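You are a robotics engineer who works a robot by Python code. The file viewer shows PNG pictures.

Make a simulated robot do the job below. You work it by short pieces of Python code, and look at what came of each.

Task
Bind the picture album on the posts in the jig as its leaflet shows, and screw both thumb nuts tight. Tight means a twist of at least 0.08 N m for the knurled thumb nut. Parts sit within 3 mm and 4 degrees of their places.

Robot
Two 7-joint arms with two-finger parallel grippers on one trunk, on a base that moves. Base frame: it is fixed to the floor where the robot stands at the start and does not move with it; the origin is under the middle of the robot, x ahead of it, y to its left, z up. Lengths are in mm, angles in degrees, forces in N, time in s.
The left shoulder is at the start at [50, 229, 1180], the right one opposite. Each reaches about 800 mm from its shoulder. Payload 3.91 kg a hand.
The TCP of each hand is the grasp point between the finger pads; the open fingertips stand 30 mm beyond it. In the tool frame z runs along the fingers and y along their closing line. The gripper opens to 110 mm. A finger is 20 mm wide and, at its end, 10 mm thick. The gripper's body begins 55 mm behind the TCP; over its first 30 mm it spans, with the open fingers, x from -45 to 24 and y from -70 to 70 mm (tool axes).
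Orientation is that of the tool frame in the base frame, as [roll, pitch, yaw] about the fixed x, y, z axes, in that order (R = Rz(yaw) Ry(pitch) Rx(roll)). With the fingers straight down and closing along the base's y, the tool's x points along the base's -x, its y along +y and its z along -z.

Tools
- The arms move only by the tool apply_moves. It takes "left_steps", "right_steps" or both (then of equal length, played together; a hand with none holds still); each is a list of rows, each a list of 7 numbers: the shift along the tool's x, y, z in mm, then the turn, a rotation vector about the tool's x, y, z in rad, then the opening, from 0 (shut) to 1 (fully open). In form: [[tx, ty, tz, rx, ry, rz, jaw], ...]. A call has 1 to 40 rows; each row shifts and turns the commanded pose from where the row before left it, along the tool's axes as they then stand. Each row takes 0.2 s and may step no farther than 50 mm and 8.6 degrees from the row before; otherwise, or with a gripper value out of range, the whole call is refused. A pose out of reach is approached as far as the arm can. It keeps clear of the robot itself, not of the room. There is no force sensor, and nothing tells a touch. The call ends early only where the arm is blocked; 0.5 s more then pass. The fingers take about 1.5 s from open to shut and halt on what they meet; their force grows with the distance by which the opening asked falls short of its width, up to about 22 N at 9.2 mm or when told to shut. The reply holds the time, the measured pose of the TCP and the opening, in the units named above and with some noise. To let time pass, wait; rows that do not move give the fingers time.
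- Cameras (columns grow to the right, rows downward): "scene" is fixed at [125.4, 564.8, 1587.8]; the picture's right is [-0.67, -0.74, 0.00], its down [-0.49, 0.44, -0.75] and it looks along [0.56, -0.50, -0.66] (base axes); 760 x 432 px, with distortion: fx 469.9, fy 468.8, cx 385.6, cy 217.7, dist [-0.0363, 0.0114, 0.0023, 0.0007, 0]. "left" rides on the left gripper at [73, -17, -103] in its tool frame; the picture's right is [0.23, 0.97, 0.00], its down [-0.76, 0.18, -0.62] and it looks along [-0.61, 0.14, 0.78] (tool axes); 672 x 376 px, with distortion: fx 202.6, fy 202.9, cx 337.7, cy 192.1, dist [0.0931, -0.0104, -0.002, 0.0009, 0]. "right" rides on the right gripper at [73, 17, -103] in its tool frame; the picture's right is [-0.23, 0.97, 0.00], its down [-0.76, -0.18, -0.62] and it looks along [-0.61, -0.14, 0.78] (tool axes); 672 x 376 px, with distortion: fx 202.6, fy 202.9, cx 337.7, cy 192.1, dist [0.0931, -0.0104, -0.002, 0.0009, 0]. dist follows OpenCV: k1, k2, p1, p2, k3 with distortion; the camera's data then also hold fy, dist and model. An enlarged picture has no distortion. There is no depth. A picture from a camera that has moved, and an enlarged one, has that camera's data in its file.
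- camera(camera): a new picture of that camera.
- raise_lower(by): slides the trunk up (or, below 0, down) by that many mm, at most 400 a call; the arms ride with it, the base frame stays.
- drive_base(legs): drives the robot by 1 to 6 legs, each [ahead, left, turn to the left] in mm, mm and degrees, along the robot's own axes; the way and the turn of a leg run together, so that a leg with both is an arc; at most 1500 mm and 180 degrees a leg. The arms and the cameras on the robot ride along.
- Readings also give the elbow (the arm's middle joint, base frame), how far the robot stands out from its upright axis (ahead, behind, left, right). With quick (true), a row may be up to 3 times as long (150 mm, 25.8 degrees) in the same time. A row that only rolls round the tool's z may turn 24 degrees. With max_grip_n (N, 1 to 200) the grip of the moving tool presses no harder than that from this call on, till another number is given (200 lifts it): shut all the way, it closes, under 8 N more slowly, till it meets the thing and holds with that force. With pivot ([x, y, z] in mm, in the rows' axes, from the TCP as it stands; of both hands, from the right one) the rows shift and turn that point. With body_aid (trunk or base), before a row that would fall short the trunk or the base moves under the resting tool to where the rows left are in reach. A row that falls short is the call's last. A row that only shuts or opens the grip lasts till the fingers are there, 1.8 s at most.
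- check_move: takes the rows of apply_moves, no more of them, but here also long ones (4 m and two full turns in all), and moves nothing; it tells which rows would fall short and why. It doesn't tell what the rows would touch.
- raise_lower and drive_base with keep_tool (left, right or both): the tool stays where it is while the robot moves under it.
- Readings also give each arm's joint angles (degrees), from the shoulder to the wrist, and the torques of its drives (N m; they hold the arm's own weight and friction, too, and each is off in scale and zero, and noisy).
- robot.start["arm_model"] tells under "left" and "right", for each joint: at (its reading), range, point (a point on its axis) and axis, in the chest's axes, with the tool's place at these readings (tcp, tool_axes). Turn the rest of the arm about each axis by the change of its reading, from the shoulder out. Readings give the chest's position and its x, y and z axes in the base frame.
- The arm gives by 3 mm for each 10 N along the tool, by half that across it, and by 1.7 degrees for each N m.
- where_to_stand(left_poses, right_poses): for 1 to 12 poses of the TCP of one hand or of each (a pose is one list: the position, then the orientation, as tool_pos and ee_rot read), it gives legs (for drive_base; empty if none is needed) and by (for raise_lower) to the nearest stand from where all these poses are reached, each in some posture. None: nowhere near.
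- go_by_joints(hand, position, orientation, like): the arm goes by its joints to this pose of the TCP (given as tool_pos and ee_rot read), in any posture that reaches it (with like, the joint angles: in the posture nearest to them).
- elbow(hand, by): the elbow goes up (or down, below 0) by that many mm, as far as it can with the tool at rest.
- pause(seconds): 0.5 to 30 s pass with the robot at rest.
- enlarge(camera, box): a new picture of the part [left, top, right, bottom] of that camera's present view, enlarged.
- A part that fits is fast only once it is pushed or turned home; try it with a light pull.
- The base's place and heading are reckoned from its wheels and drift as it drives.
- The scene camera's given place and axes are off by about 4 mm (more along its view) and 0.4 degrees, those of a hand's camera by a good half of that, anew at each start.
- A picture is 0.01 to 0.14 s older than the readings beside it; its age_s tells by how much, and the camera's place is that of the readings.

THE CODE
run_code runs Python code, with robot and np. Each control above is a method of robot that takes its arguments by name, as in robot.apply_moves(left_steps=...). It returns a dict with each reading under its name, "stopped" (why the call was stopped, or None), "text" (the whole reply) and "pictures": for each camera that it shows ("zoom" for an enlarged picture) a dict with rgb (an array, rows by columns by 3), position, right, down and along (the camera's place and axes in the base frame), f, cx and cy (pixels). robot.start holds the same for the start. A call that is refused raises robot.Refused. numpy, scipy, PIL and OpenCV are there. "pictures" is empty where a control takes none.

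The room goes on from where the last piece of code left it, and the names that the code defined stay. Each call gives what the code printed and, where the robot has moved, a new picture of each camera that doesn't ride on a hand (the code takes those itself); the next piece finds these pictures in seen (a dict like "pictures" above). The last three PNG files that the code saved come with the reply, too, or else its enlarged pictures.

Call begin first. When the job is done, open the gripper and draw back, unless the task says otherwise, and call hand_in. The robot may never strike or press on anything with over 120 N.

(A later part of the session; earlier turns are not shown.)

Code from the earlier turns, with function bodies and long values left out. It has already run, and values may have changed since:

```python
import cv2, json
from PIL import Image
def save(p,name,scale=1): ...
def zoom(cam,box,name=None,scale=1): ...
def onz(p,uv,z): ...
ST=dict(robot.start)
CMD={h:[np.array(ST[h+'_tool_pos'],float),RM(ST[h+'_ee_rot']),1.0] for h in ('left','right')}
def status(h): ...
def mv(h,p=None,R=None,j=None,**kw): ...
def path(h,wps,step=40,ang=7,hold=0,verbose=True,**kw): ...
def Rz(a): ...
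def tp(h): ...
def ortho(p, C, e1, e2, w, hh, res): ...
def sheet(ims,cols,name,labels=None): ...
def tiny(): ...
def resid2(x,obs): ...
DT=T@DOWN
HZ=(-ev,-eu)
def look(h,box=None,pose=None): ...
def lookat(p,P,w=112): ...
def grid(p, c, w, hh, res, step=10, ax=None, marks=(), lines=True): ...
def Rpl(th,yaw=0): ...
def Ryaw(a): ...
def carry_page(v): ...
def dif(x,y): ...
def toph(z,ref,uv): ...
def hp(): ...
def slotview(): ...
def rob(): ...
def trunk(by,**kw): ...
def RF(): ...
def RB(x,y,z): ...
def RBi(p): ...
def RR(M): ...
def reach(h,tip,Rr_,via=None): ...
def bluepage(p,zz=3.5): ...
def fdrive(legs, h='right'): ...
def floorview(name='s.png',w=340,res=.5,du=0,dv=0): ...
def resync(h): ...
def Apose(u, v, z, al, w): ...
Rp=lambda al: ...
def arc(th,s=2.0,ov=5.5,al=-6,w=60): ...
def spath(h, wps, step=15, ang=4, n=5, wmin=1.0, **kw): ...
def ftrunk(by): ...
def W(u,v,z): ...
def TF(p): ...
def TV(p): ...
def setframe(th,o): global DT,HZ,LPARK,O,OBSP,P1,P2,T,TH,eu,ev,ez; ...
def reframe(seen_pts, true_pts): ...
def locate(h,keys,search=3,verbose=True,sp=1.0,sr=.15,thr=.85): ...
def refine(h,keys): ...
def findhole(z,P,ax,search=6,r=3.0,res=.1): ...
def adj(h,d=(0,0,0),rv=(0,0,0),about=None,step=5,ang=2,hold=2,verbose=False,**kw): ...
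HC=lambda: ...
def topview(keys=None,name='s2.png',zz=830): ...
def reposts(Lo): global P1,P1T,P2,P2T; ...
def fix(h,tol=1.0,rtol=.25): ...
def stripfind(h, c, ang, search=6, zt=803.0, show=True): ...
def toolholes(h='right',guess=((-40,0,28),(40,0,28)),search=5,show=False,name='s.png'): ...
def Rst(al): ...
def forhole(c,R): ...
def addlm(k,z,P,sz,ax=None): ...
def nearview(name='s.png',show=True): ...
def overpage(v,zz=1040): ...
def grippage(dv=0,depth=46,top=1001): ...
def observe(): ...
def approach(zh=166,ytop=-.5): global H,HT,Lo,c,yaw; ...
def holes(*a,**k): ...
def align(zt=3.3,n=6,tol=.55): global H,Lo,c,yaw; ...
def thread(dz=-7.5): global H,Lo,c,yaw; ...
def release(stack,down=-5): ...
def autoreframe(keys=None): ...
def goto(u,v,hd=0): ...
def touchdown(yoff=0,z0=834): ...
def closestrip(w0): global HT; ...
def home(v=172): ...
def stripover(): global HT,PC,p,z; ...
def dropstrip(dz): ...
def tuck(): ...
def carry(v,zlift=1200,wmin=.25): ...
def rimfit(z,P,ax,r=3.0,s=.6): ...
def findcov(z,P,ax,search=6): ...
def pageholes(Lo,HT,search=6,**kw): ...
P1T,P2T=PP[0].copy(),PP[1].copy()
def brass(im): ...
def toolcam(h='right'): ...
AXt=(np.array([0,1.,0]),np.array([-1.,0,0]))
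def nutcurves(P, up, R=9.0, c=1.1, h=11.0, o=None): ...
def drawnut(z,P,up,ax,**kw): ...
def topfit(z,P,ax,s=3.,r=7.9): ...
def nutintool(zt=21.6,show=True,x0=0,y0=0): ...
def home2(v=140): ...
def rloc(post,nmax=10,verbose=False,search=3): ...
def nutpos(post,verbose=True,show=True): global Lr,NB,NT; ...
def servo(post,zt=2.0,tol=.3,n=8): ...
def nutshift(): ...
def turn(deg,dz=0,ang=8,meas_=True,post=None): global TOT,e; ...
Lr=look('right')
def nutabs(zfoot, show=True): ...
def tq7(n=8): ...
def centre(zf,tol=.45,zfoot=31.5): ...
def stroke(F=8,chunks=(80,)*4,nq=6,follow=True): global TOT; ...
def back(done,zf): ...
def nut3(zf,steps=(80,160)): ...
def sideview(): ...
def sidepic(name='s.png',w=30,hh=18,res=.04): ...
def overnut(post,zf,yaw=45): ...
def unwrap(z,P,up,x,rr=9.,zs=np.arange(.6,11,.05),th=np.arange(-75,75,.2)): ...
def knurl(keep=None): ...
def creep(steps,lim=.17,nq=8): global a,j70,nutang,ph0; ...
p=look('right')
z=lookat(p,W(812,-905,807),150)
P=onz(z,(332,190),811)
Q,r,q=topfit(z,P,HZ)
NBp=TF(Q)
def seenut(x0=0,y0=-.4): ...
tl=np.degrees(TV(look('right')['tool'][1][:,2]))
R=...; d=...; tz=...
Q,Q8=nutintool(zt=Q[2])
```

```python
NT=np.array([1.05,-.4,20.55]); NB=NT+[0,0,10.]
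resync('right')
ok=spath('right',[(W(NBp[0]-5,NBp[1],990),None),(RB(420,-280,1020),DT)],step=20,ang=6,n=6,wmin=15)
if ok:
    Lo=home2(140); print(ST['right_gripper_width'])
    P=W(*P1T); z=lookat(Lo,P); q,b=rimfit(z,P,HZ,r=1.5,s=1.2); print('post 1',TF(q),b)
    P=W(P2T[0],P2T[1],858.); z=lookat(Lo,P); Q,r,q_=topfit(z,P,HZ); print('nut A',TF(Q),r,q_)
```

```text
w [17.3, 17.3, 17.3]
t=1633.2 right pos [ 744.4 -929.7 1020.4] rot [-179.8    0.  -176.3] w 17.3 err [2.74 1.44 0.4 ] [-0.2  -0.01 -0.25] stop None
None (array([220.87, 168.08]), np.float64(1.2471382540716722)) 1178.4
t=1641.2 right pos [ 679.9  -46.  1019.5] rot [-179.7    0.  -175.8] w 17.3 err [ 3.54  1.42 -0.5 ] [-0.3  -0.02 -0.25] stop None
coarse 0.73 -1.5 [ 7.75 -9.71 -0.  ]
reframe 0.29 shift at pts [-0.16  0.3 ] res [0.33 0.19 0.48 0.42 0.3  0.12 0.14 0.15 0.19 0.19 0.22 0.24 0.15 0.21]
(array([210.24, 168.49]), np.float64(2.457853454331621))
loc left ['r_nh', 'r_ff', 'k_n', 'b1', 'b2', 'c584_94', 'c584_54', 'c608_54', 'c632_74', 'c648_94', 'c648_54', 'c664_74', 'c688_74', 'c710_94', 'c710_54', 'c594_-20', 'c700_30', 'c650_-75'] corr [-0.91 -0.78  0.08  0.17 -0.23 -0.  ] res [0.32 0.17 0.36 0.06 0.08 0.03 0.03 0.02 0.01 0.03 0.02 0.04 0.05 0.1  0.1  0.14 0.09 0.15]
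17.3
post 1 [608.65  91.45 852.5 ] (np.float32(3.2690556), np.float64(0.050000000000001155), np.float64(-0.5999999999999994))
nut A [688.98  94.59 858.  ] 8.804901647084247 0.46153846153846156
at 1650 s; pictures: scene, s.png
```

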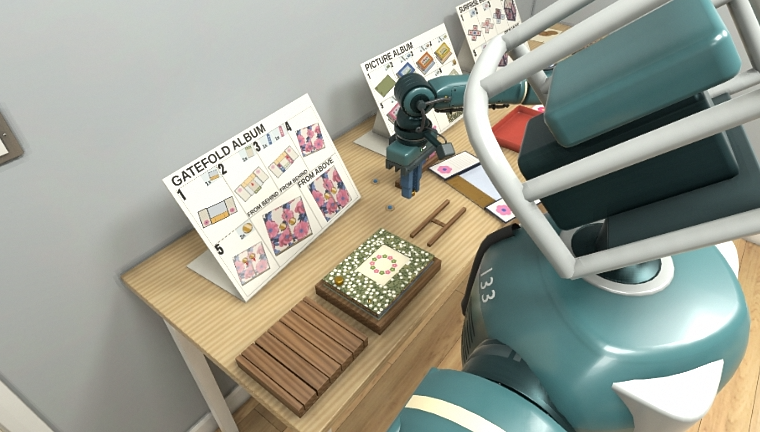

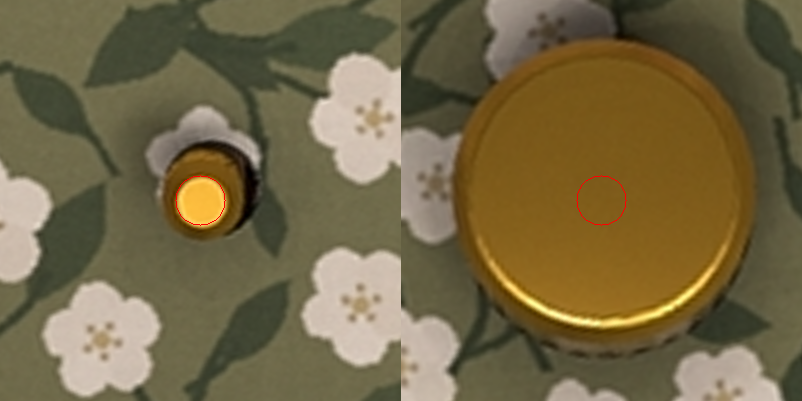

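```python
POST=P1T; resync('right')
ok=spath('right',[(W(630,20,960),Ryaw(25)),(W(POST[0],POST[1],852.5+30.55+12),Ryaw(40))],step=16,ang=6,n=6,wmin=15)
print(knurl()); e=nutpos(POST); tl=np.degrees(TV(Lr['tool'][1][:,2]))
adj('right',(-e[0]*.8,-e[1]*.8,-(e[2]-4)),(-tl[1],tl[0],0),NB,step=3,ang=3)
e=servo(POST); e=nutpos(POST); print(ST['right_joint angles'])
```

```text
w [17.3, 17.3, 17.3]
t=1653.8 right pos [637.5 135.1 896.4] rot [ 180.    -0.1 -137. ] w 17.3 err [ 0.56 -0.13  1.35] [-0.07  0.07  0.26] stop None
(np.float64(1.0), 0.2, array([ 0.5, -0.7, 21.6]))
rloc 10 of 10 corr [ 1.05  0.41  0.31 -0.01 -0.06 -0.15] res [0.01 0.02 0.   0.02 0.01 0.02 0.02 0.   0.01 0.01]
nut foot - post tip [ 0.88 -0.74 13.62] tilt [ 0.01 -0.07] J7 -139.2
nut foot - post tip [-0.07  0.07  4.38] tilt [-0.01 -0.01] J7 -139.1
nut foot - post tip [-0.39 -0.2   2.91] tilt [ 0.01 -0.02] J7 -139.0
nut foot - post tip [0.36 0.5  1.8 ] tilt [ 0.01 -0.01] J7 -139.1
nut foot - post tip [-0.5  -0.18  1.66] tilt [ 0.01 -0.02] J7 -139.0
nut foot - post tip [-0.55 -0.08  2.63] tilt [ 0.01 -0.02] J7 -139.0
nut foot - post tip [ 0.92 -0.36  1.52] tilt [ 0.02 -0.02] J7 -139.3
nut foot - post tip [0.11 0.58 2.44] tilt [ 0.01 -0.  ] J7 -139.1
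nut foot - post tip [-0.38 -0.52  1.77] tilt [ 0.01 -0.01] J7 -139.1
nut foot - post tip [0.5  0.08 1.72] tilt [ 0.   -0.01] J7 -139.2
rloc 10 of 10 corr [ 0.31 -0.5   0.5  -0.07 -0.08 -0.12] res [0.02 0.01 0.01 0.01 0.02 0.01 0.02 0.02 0.01 0.02]
nut foot - post tip [0.5  0.08 1.72] tilt [ 0. -0.] J7 -139.2
[81.6, 32.2, -100.1, 108.9, -101.6, 78.6, -139.2]
at 1661 s; pictures: scene, s.png
```

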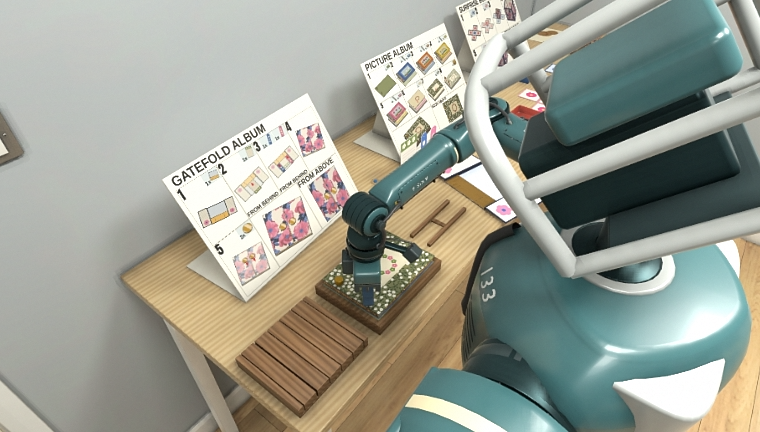

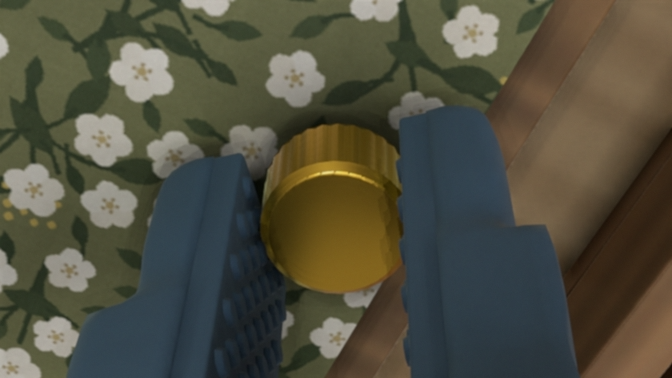

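```python
adj('right',(-.2,0,0),(0,0,18),np.array([NT[0],0,27.]),ang=4); e=servo(POST,zt=1.8,tol=.45,n=5)
pt=toolcam(); z=lookat(pt,NT,112); NTPL=ortho(z,NT+[5,0,0],*AXt,12,16,.06)
z0c=CMD['right'][0][2]; zc0=e[2]
for i in range(7):
    adj('right',(-e[0]*.3,-e[1]*.3,-1),step=1); e=nutpos(POST,verbose=False,show=True); cz=zc0+CMD['right'][0][2]-z0c
    print('  cmd',round(cz,2),'slip',nutshift(),ST['right_gripper_width'])
    if e[2]-cz>1.3: break
```

```text
nut foot - post tip [-0.57 -0.06  1.28] tilt [-0.02 -0.01] J7 -156.5
nut foot - post tip [-0.57 -0.03  1.27] tilt [-0.   -0.02] J7 -156.5
nut foot - post tip [-0.01  0.24  1.2 ] tilt [-0.05 -0.06] J7 -156.6
nut foot - post tip [-0.05 -0.28  1.2 ] tilt [-0.03  0.03] J7 -156.7
  cmd 0.2 slip (array([0.04, 0.02], dtype=float32), 0.99) 17.3
nut foot - post tip [-0.32 -0.   -0.77] tilt [-0.03 -0.11] J7 -156.8
  cmd -0.8 slip (array([0.1 , 0.04], dtype=float32), 0.97) 17.3
nut foot - post tip [-0.32  0.02 -0.8 ] tilt [-0.14 -0.14] J7 -156.8
  cmd -1.8 slip (array([0.13, 0.05], dtype=float32), 0.97) 17.3
nut foot - post tip [-0.29  0.02 -0.85] tilt [-0.18 -0.06] J7 -157.0
  cmd -2.8 slip (array([0.14, 0.07], dtype=float32), 0.96) 17.3
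at 1669 s; pictures: scene, s.png
```

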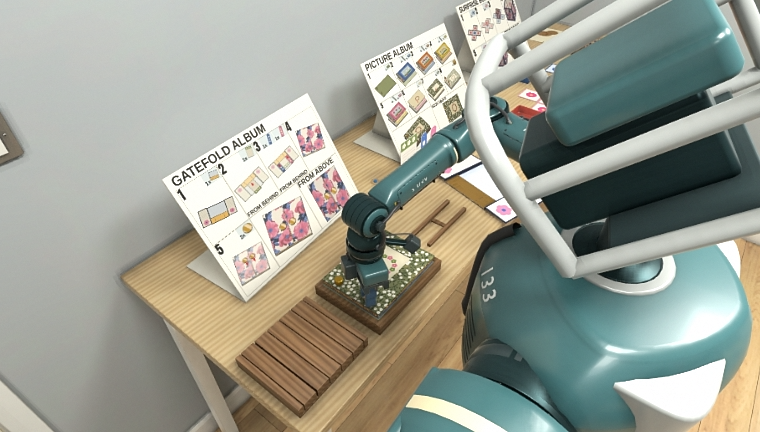

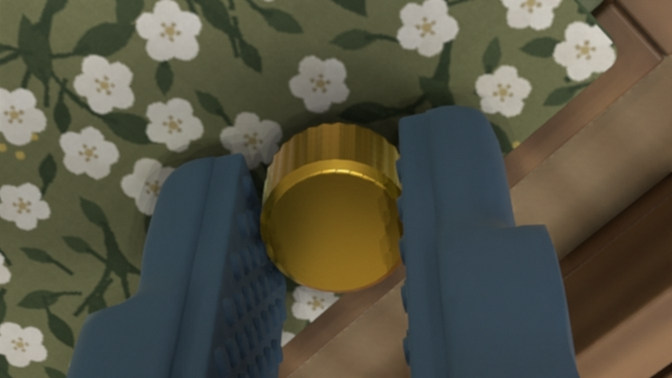

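```python
TOT=0
for i in range(4):
    if not turn(80): break
Lr=look('right'); save(lookat(Lr,W(*POST)),'s.png',1)
```

```text
tot 80 foot [-0.25  0.13 -0.91] cmdz -2.8 slip [-0.01  0.08] 0.79 J7 -77.4 tq 0.01 rot err [ 0.   -0.04  0.13] w 17.3
tot 160 foot [-0.2  -0.05 -1.33] cmdz -2.8 slip [-0.38 -0.78] 0.47 J7 1.5 tq 0.02 rot err [0.06 0.12 0.  ] w 17.3
tot 240 foot [-0.22 -0.09 -1.48] cmdz -2.8 slip [ 0.24 -0.38] 0.34 J7 80.3 tq 0.08 rot err [0.1  0.13 0.01] w 17.3
tot 320 foot [-0.34 -0.06 -1.64] cmdz -2.8 slip [-0.04  0.02] 0.7 J7 157.6 tq 0.04 rot err [ 0.1  -0.13 -0.04] w 17.3
at 1679 s; pictures: scene, s.png
```

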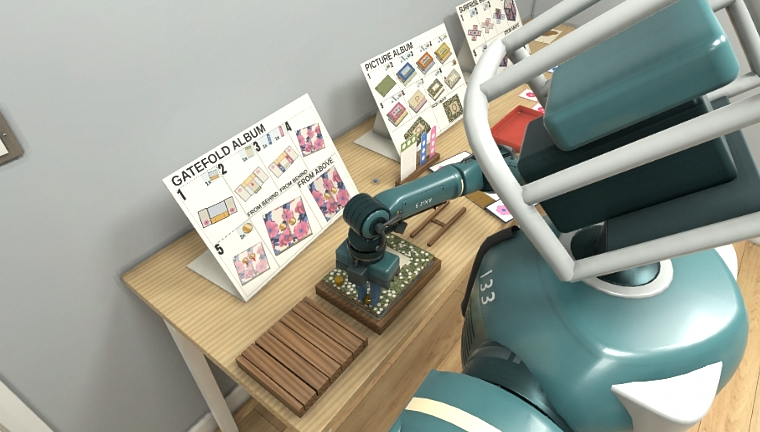

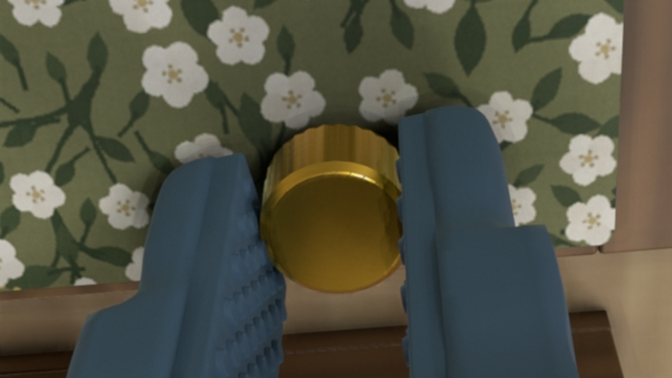

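```python
POST=P1T+np.array([-.27,0,0])
adj('right',(0,0,.8),step=1); NT=np.array([0,-.4,21.5])
zf=back(320,-1.7)
for k in range(3):
    if not centre(zf): break
    done,out=stroke(nq=2); zf=back(done,zf-.7)
    if done<320: break
print(TOT)
```

```text
free nut: foot z -1.89 side [ 0. -0.] r 7.959 q 0.79 | axis-post [-0.17  1.37 -2.25]
centred [-0.34 -0.06  0.04] 3
stroke 320 w 17.9 17.0 tq [-0.045, 0.01, 0.0, 0.03] J7 157.2
free nut: foot z -2.53 side [ 0. -0.] r 7.96 q 0.79 | axis-post [-0.34  0.07 -2.29]
centred [-0.34  0.07  0.64] 0
stroke 320 w 17.6 17.5 tq [-0.02, 0.015, -0.015, 0.035] J7 157.1
free nut: foot z -3.27 side [ 0. -0.] r 7.964 q 0.8 | axis-post [ 0.53 -0.16 -1.99]
centred [ 0.33 -1.57 -0.4 ] 5
960
at 1739 s; pictures: scene, s.png
```

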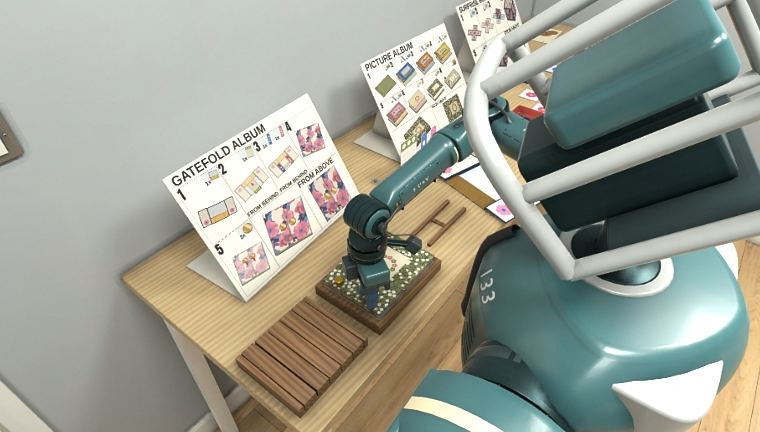

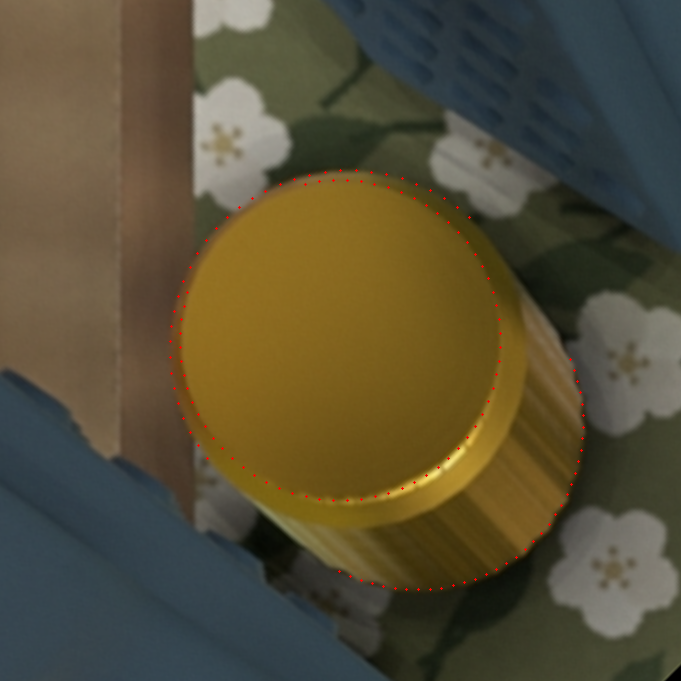

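```python
def centre(zf,tol=.45,zfoot=31.2,n=12):
    for i in range(n):
        p,R=rloc(POST)['tool']; ea=TF(p+R@np.array([0,-.4,zfoot]))-POST-[0,0,zf]
        if np.hypot(ea[0],ea[1])<tol+.02*i and abs(ea[2])<.8 or i==n-1: break
        adj('right',-ea*.45,step=2)
    print('centred',ea,i); return np.hypot(ea[0],ea[1])<1.0 and abs(ea[2])<1.2
if centre(zf):
    done,out=stroke(nq=2); zf=back(done,zf-.7)
print(TOT)
```

```text
centred [-0.35 -0.1   0.25] 5
stroke 320 w 17.3 17.4 tq [-0.01, 0.045, 0.01, 0.05] J7 157.4
free nut: foot z -4.01 side [ 0.06 -0.07] r 7.988 q 0.85 | axis-post [-1.1  -0.89 -3.04]
1280
at 1766 s; pictures: scene, s.png
```

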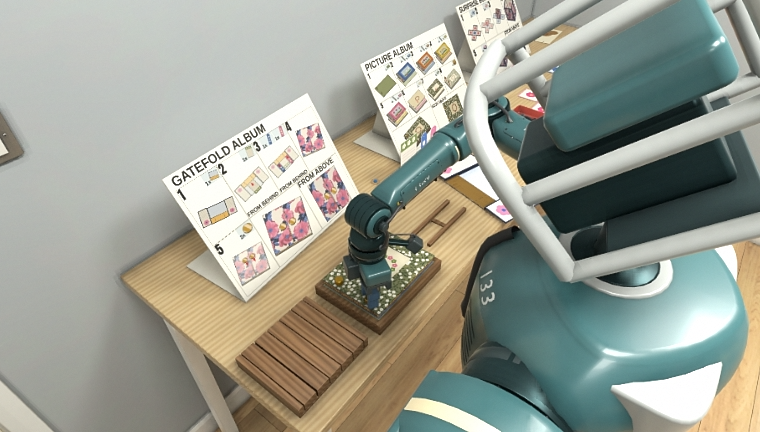

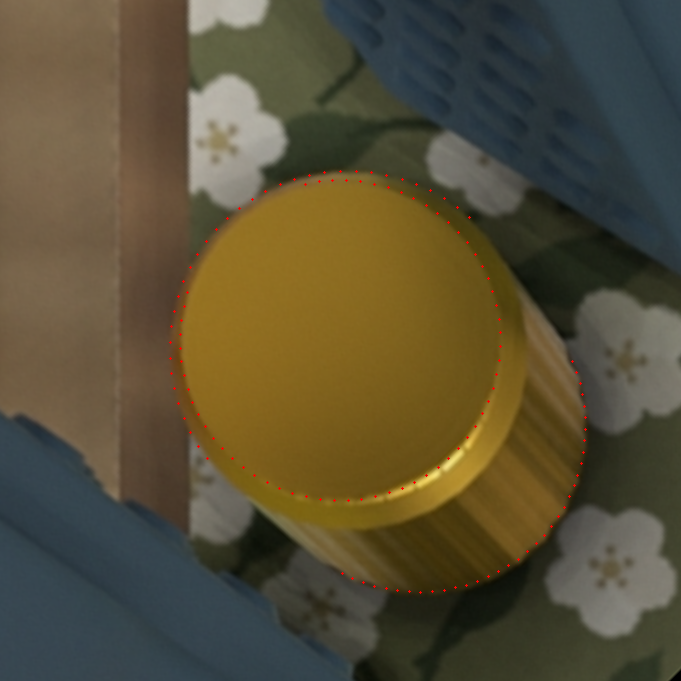

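```python
assert centre(zf)
mv('right',None,None,21/110,verbose=False); mv('right',None,None,0.0,hold=4,max_grip_n=12,verbose=False)
ph0,amp,Q=knurl(); print('shut',ph0,amp,Q,ST['right_gripper_width']); a=0
for i in range(20):
    adj('right',(0,0,-.033),(0,0,-15),step=5,ang=5,hold=0); t1=ST['right_joint torques'][6]; a+=15
    ph,amp,Q=knurl(); t,s=tq7(3); dph=(ph-ph0+6)%12-6; ph0=ph
    print(a,'dph',round(dph,1),amp,Q,'tq',t1,t,'w',ST['right_gripper_width'],'J7',ST['right_joint angles'][6])
    if (abs(dph)>2 and amp>.05) or (t1+3*t)/4>.085: break
tiny()
```

```text
centred [0.02 0.32 0.4 ] 3
shut 10.6 0.0 [-4.5 -1.9 28.6] 17.4
15 dph -0.5 0.0 [-4.6 -1.8 28.6] tq 0.13 0.017 w 17.4 J7 -141.9
30 dph 0.8 0.11 [ 0.1 -0.6 21.5] tq 0.08 0.0 w 17.4 J7 -127.2
45 dph -0.1 0.11 [-0.4 -0.7 22.4] tq 0.07 0.007 w 17.4 J7 -112.4
60 dph -0.2 0.14 [-0.4 -0.7 22.4] tq 0.05 0.017 w 17.4 J7 -97.5
75 dph -0.5 0.14 [-0.3 -0.6 22.1] tq 0.04 0.007 w 17.4 J7 -82.6
90 dph -0.3 0.15 [-0.2 -0.6 22. ] tq -0.02 0.03 w 17.4 J7 -67.6
105 dph -0.1 0.15 [-0.6 -0.6 22.5] tq 0.05 0.023 w 17.4 J7 -52.6
120 dph 0.1 0.13 [-0.7 -0.7 22.7] tq 0.06 -0.02 w 17.4 J7 -38.4
135 dph 1.7 0.12 [-1.3 -1.1 23.9] tq 0.08 -0.037 w 17.4 J7 -23.6
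150 dph 3.6 0.59 [-0.7  2.  26.4] tq 0.06 -0.023 w 17.4 J7 -8.7
at 1806 s; pictures: scene, t.png
```

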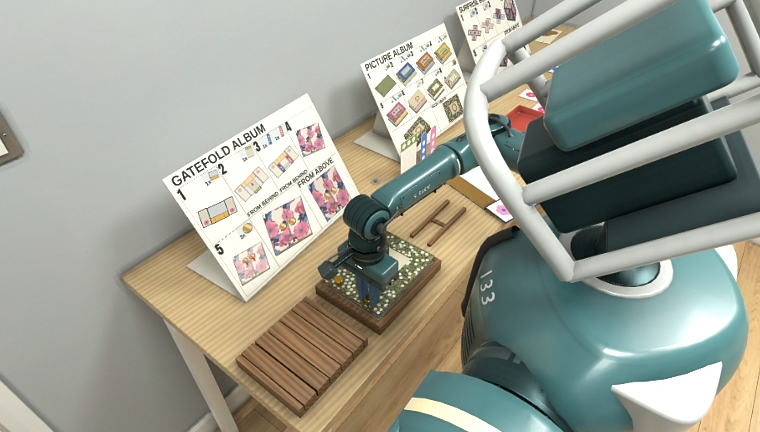

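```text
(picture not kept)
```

```python
def knurl(keep=None,zt=21.2):
    pt=toolcam(); P=np.array([0,-.5,zt]); z=lookat(pt,P); Q,r,q=topfit(z,P,AXt,s=2.)
    if abs(r-7.97)>.12 or np.abs(Q-P).max()>2: Q=KQ[0]; q=-1
    else: KQ[0]=Q
    th=np.arange(-24,48,.25); zs=np.arange(7.5,12.5,.04)
    U=unwrap(z,Q,np.array([0,0,-1.]),np.array([1.,0,0]),zs=zs,th=-th).astype(np.float32)
    f=U[...,0]-U[...,2]; f=cv2.GaussianBlur(f,(0,0),1.5); ref=f[:20].mean(0); g=np.clip(f/ref,0,1); g=np.clip((g-.45)/.35,0,1); g=np.minimum.accumulate(g,0); edge=g.sum(0)*.04
    A=np.c_[np.cos(np.radians(th*30)),np.sin(np.radians(th*30)),np.ones_like(th),th,th**2]; c_=np.linalg.lstsq(A,edge,rcond=None)[0]
    ph=np.degrees(np.arctan2(c_[1],c_[0]))/30%12
    if keep is not None: keep.append(np.clip(U*1.6,0,255).astype(np.uint8))
    return round(ph,1),round(float(np.hypot(c_[0],c_[1])),2),np.r_[np.round(Q[:2],1),q]
KQ=[np.array([.2,-.5,21.2])]
zf=back(150,zf-.3); assert centre(zf)
mv('right',None,None,21/110,verbose=False); mv('right',None,None,0.0,hold=4,max_grip_n=12,verbose=False)
ph0,amp,Q=knurl(); print('shut',ph0,amp,Q,ST['right_gripper_width']); a=0
for i in range(8):
    adj('right',(0,0,-.033),(0,0,-15),step=5,ang=5,hold=0); t1=ST['right_joint torques'][6]; a+=15
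    ph,amp,Q=knurl(); t,s=tq7(4); dph=(ph-ph0+6)%12-6; ph0=ph
    print(a,'dph',round(dph,1),amp,Q,'tq',t1,t,'w',ST['right_gripper_width'],'J7',ST['right_joint angles'][6])
    if (abs(dph)>2 and amp>.05) or t>.07: break
tiny()
```

```text
free nut: foot z -4.33 side [ 0.05 -0.06] r 7.988 q 0.83 | axis-post [-1.16  0.44 -4.36]
centred [0.23 0.29 0.59] 2
shut 4.3 0.09 [ 0.7  -0.4   0.54] 17.4
15 dph -0.2 0.1 [ 0.6  -0.5   0.48] tq 0.09 0.028 w 17.4 J7 -142.1
30 dph -2.4 0.1 [ 0.8  -0.6   0.53] tq 0.13 -0.028 w 17.4 J7 -127.1
at 1822 s; pictures: scene, s.png, t.png
```

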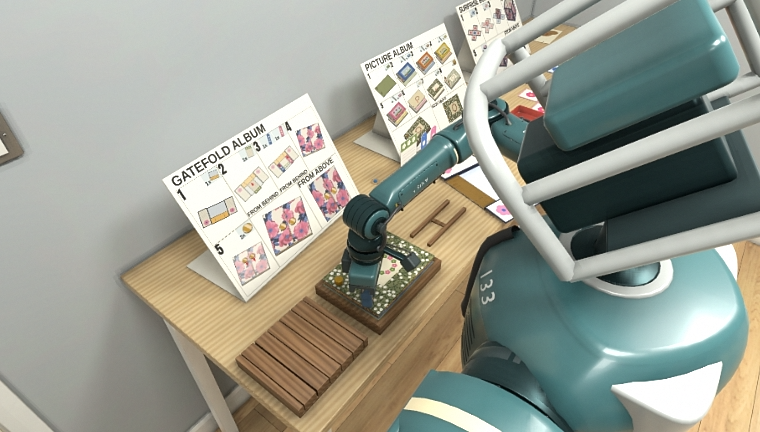

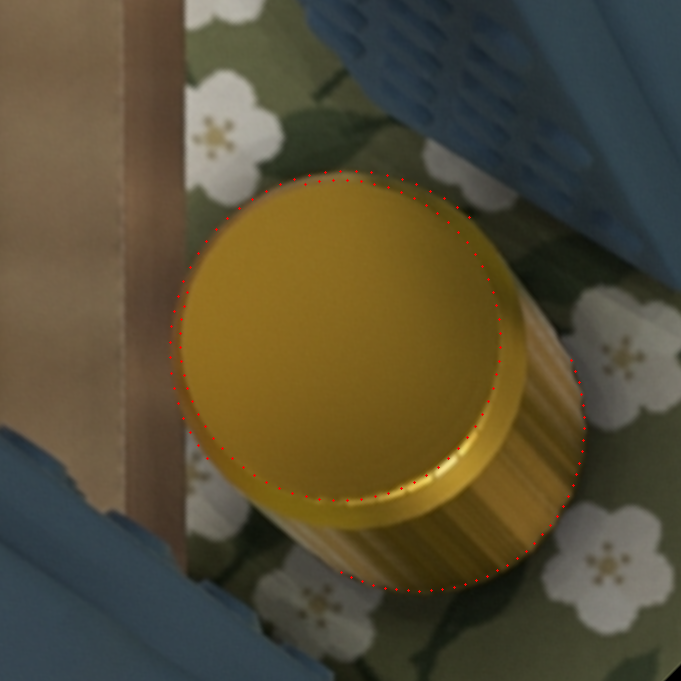

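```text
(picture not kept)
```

```python
mv('right',None,None,0.0,hold=3,max_grip_n=17,verbose=False)
ph0,amp,Q=knurl(); print('shut',ph0,amp,Q,tq7(6),ST['right_gripper_width']); a=0; nutang=0
creep([3]*10,lim=.145,nq=4)
```

```text
shut 1.6 0.09 [ 0.8  -0.6   0.54] (0.003, 0.011) 16.9
hand 3 nut 1.0 ph 11.6 0.09 [ 0.8  -0.5   0.53] tq 0.12 0.095 +- 0.008 w 16.9 J7 -124.3
hand 6 nut 3.2 ph 10.8 0.09 [ 0.7  -0.5   0.53] tq 0.08 0.072 +- 0.007 w 16.9 J7 -121.0
hand 9 nut 4.9 ph 9.5 0.1 [ 0.7  -0.6   0.52] tq 0.07 0.04 +- 0.004 w 16.9 J7 -118.1
hand 12 nut 7.1 ph 8.7 0.09 [ 0.6  -0.6   0.56] tq 0.14 0.1 +- 0.02 w 16.9 J7 -115.3
hand 15 nut 9.6 ph 8.2 0.09 [ 0.5  -0.5   0.51] tq 0.19 0.135 +- 0.016 w 16.9 J7 -112.4
hand 18 nut 12.3 ph 7.9 0.1 [ 0.6  -0.6   0.53] tq 0.15 0.095 +- 0.013 w 16.9 J7 -109.4
hand 21 nut 14.6 ph 7.2 0.09 [ 0.6  -0.6   0.51] tq 0.17 0.152 +- 0.005 w 16.9 J7 -106.6
at 1853 s; pictures: scene, t.png
```

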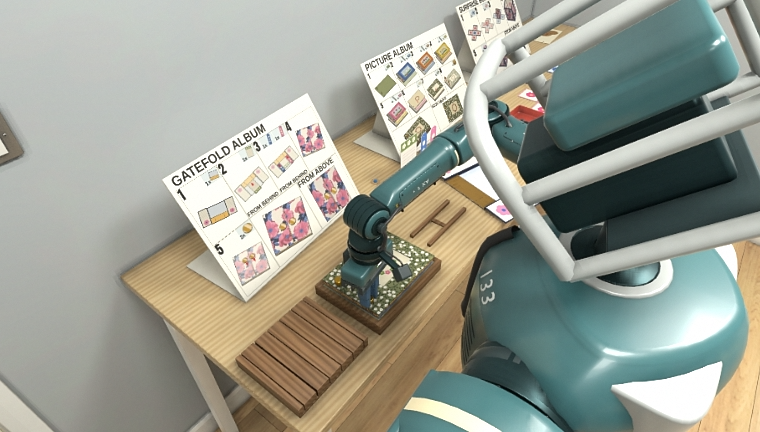

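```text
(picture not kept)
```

```python
print(tq7(10))
creep([2.5,2.5],lim=.15,nq=8)
```

```text
(0.122, 0.009)
hand 23.5 nut 16.0 ph 6.1 0.1 [ 0.6  -0.5   0.53] tq 0.22 0.126 +- 0.013 w 16.9 J7 -104.3
hand 26.0 nut 18.1 ph 5.7 0.1 [ 0.6  -0.5   0.51] tq 0.2 0.16 +- 0.01 w 16.9 J7 -102.0
at 1874 s; pictures: scene, t.png
```

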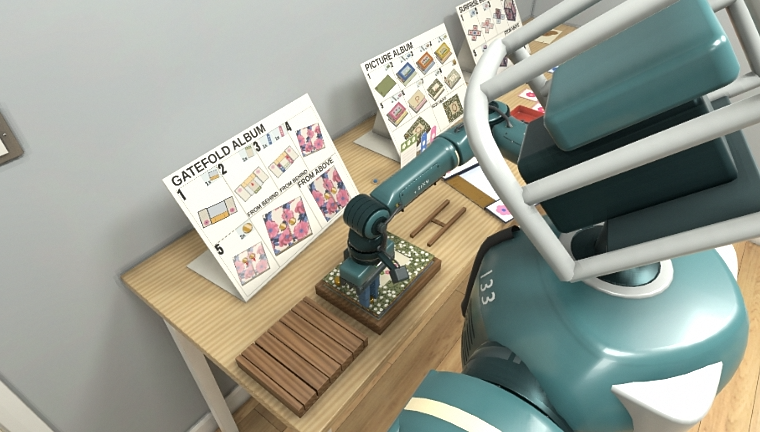

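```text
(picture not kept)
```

```python
mv('right',None,None,26/110,hold=2,verbose=False); print('open',tq7(8),knurl())
adj('right',(0,0,30),step=8); resync('right')
POST=P2T.copy(); zf=-4.45
mv('right',W(POST[0],POST[1],POST[2]+zf+31.2+24),Ryaw(12),step=12,hold=1)
p,R=rloc(POST)['tool']; ea=TF(p+R@np.array([0,-.4,31.2]))-POST-[0,0,zf]; tl=np.degrees(TV(R[:,2])); print(ea,tl[:2])
adj('right',(-ea[0],-ea[1],0),(-tl[1],tl[0],0),np.array([0,0,27.])); adj('right',(0,0,-ea[2]+2),step=3)
assert centre(zf); nutabs(zf)
mv('right',None,None,21/110,verbose=False); mv('right',None,None,0.0,hold=4,max_grip_n=17,verbose=False)
ph0,amp,Q=knurl(); print('shut',ph0,amp,Q,tq7(6),ST['right_gripper_width']); a=0; nutang=0
creep([2,2,2,2,2,2,3,3,3,3],lim=.14,nq=5)
```

```text
open (0.008, 0.012) (np.float64(4.8), 0.1, array([-0.4 , -0.3 ,  0.68]))
t=1882.4 right pos [717.  139.4 903. ] rot [ 180.    -0.4 -165. ] w 25.8 err [ 0.15  0.29 -0.15] [-0.1   0.39  0.26] stop None
[ 2.   -0.82 23.31] [-0.35 -0.1 ]
centred [-0.09  0.32  0.77] 1
free nut: foot z -4.54 side [-0.01 -0.1 ] r 7.97 q 0.78 | axis-post [-0.09  0.32 -4.38]
shut 4.3 0.12 [ 0.5  -0.4   0.53] (0.008, 0.011) 16.9
hand 2 nut 0.5 ph 2.8 0.12 [ 0.3  -0.4   0.56] tq 0.16 0.092 +- 0.012 w 17.1 J7 -123.4
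hand 4 nut 0.9 ph 1.2 0.12 [ 0.2  -0.4   0.57] tq 0.13 0.108 +- 0.007 w 17.2 J7 -121.6
hand 6 nut 0.5 ph 10.8 0.1 [ 0.3  -0.4   0.56] tq 0.13 0.118 +- 0.012 w 17.2 J7 -119.5
hand 8 nut 0.6 ph 8.9 0.1 [ 0.3  -0.4   0.54] tq 0.09 0.104 +- 0.012 w 17.1 J7 -117.6
hand 10 nut 0.2 ph 6.5 0.11 [ 0.3 -0.4 -1. ] tq 0.15 0.07 +- 0.01 w 17.3 J7 -115.4
hand 12 nut 0.0 ph 4.3 0.1 [ 0.1  -0.4   0.52] tq 0.06 0.05 +- 0.024 w 17.3 J7 -113.3
hand 15 nut 0.2 ph 1.5 0.11 [ 0.3  -0.4   0.54] tq 0.09 0.07 +- 0.017 w 17.4 J7 -110.5
hand 18 nut 0.3 ph 10.6 0.11 [ 0.2  -0.4   0.54] tq 0.08 0.05 +- 0.005 w 17.3 J7 -107.3
hand 21 nut -0.3 ph 7.0 0.11 [ 0.4  -0.4   0.52] tq -0.02 0.03 +- 0.008 w 17.0 J7 -104.0
hand 24 nut -0.2 ph 4.1 0.1 [ 0.4  -0.4   0.51] tq 0.16 0.036 +- 0.012 w 17.2 J7 -101.2
at 1937 s; pictures: scene, s.png, t.png
```

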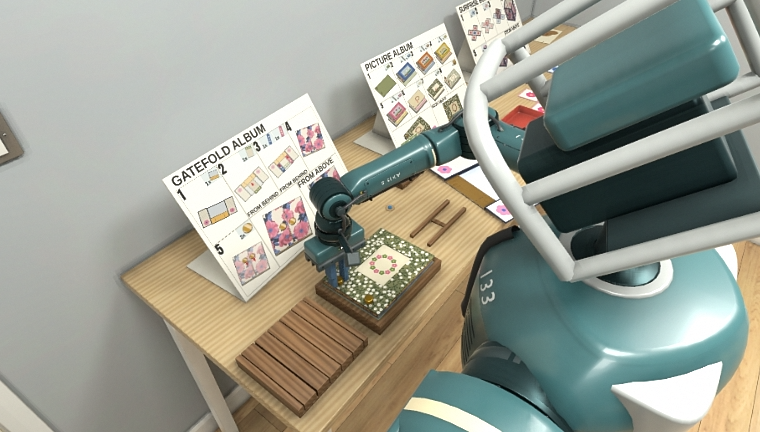

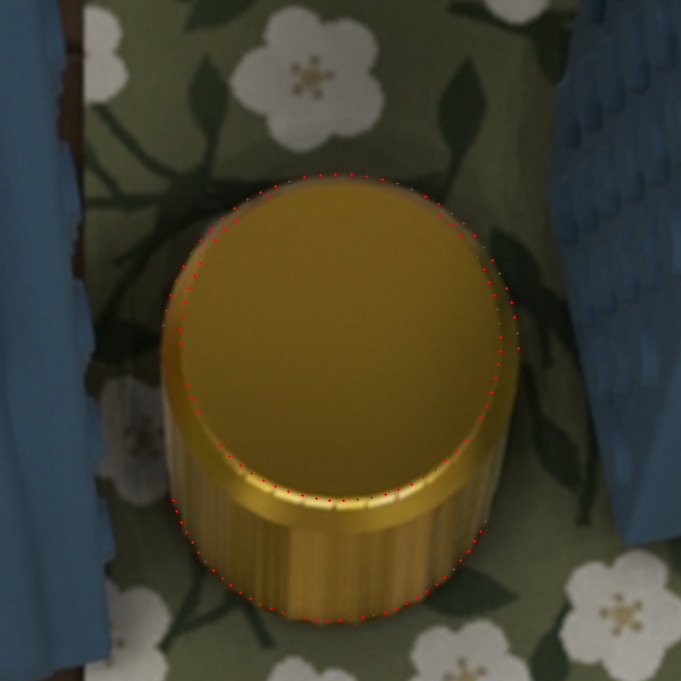

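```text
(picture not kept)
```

```python
mv('right',None,None,28/110,hold=2,verbose=False,max_grip_n=200)
resync('right'); sideview()
mv('right',None,CMD['right'][1]@Rz(24),ang=4,hold=1); sidepic('s.png')
p=look('right'); z=lookat(p,W(648,-95,838),330); save(z,'s2.png',1)
save(zoom('scene',[310,220,445,340]),'z1.png',1)
```

```text
t=1950.5 right pos [678.5 -33.7 885.9] rot [-100.     0.1    2.7] w 0.0 err [1.44 0.84 1.9 ] [-0.    0.1  -0.04] stop None
cam [ 713.75 -183.36  883.6 ]
t=1952.1 right pos [678.1 -32.9 883.6] rot [-100.9   23.9   -1.5] w 0.0 err [ 1.04  1.64 -0.4 ] [0.03 0.29 0.17] stop None
cam [ 700.21 -186.75  854.  ]
at 1952 s; pictures: scene, s.png, s2.png, z1.png
```

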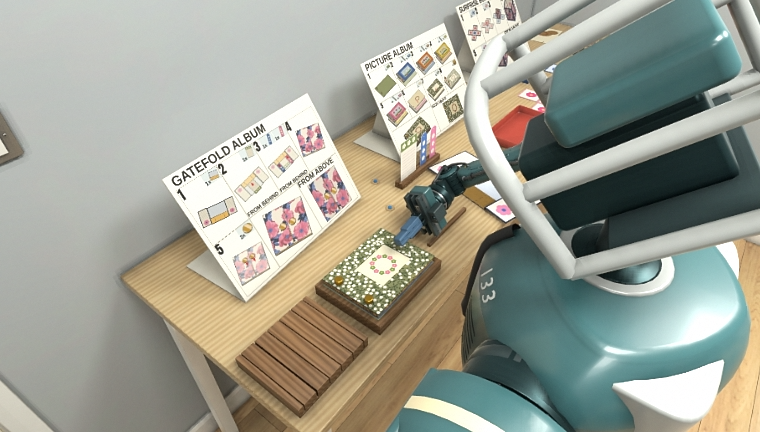

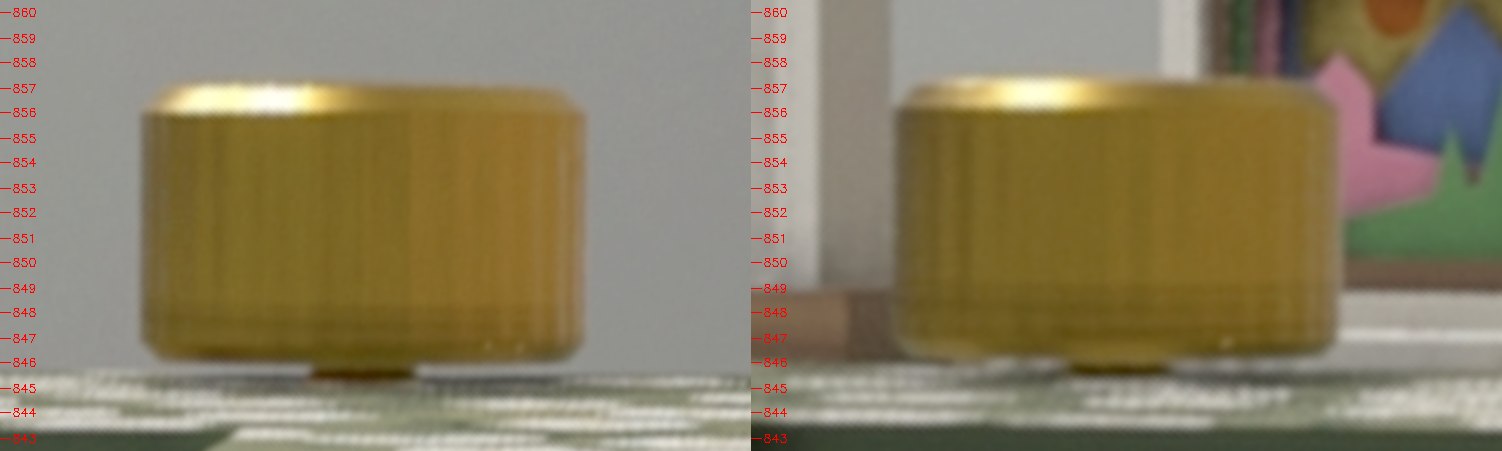

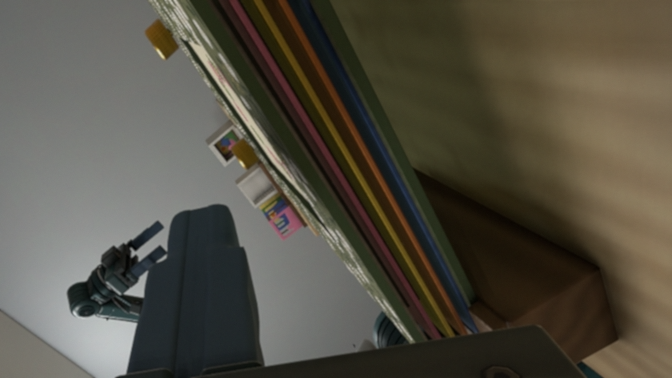

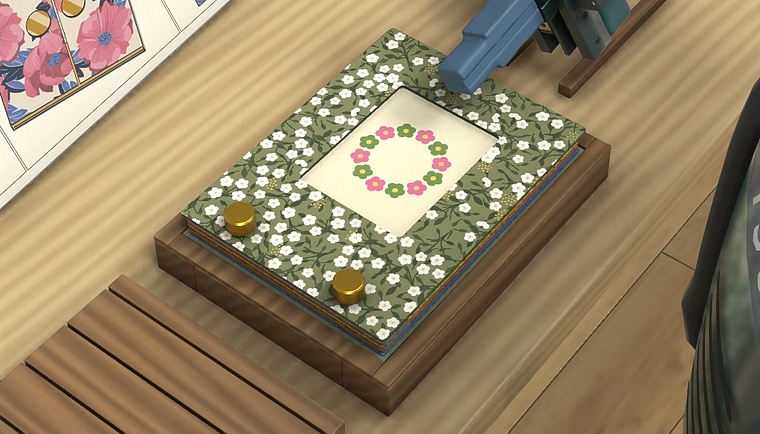

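```python
path('right',[(W(640,-90,892),Rpl(10)),(W(648,-130,950),Rpl(10))],step=12,ang=5,verbose=False)
path('right',[(W(640,-130,1040),Rpl(50)),(W(620,-100,1080),Ryaw(-179),1.0),(W(620,-80,1080),Ryaw(-90)),(W(620,-80,1080),DT),(RB(300,-330,1100),DT)],step=30)
fdrive([[-120,0,0]])
a1=zoom('scene',[362,45,470,150]); a2=zoom('scene',[385,60,465,130])
sheet([a1['rgb'],a2['rgb']],2,'s.png'); save(zoom('scene',[305,215,450,340]),'z1.png',1)
print(ST['left_gripper_width'],ST['right_gripper_width'],tp('left'),tp('right'))
```

```text
t=1964.3 right pos [ 561.5 -104.6 1099.8] rot [-180.    0. -177.] w 109.9 err [ 0.28  3.07 -0.2 ] [-0.   -0.    0.26] stop None
None (array([ 86.26, 163.61]), np.float64(2.657853454331621)) 1183.3
t=1965.8 right pos [ 439.  -116.2 1100.8] rot [-179.9   -0.1 -177. ] w 109.9 err [0.68 4.04 0.8 ] [-0.1   0.09  0.2 ] stop None
109.9 109.9 [ 291.14  603.42 1098.3 ] [ 398.31 -150.17 1100.8 ]
at 1966 s; pictures: scene, s.png, z1.png
```

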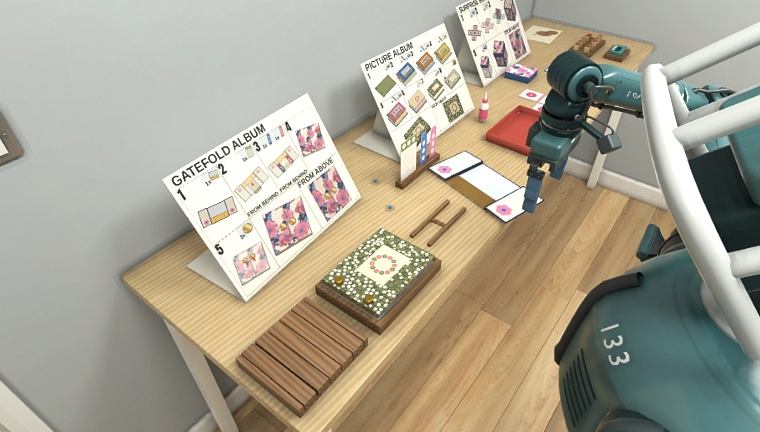

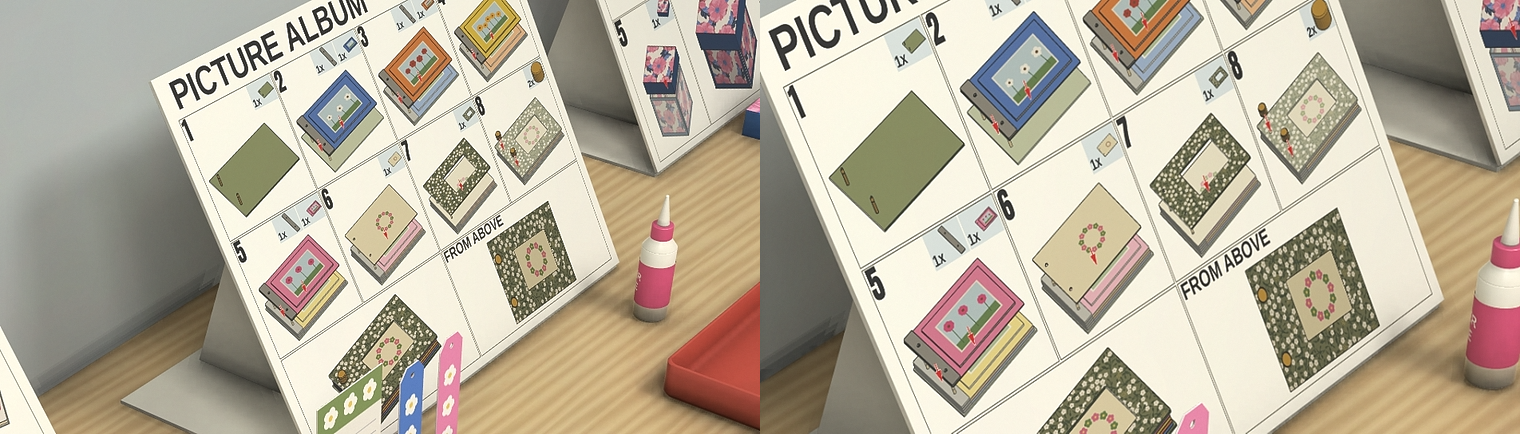

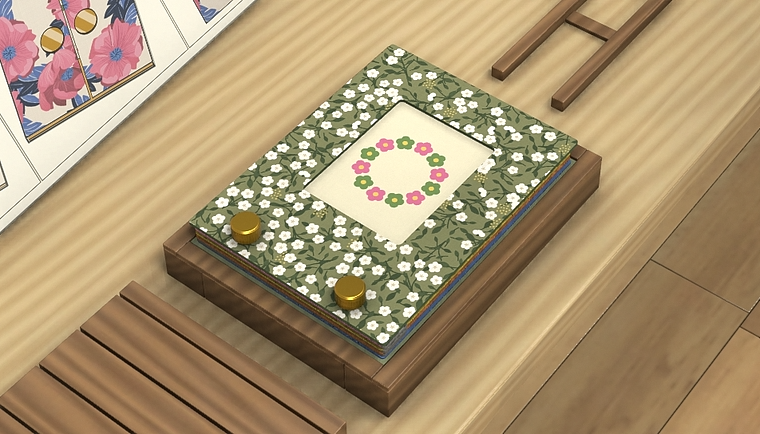

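Request:
hand_in()

```text
Handed in.
```

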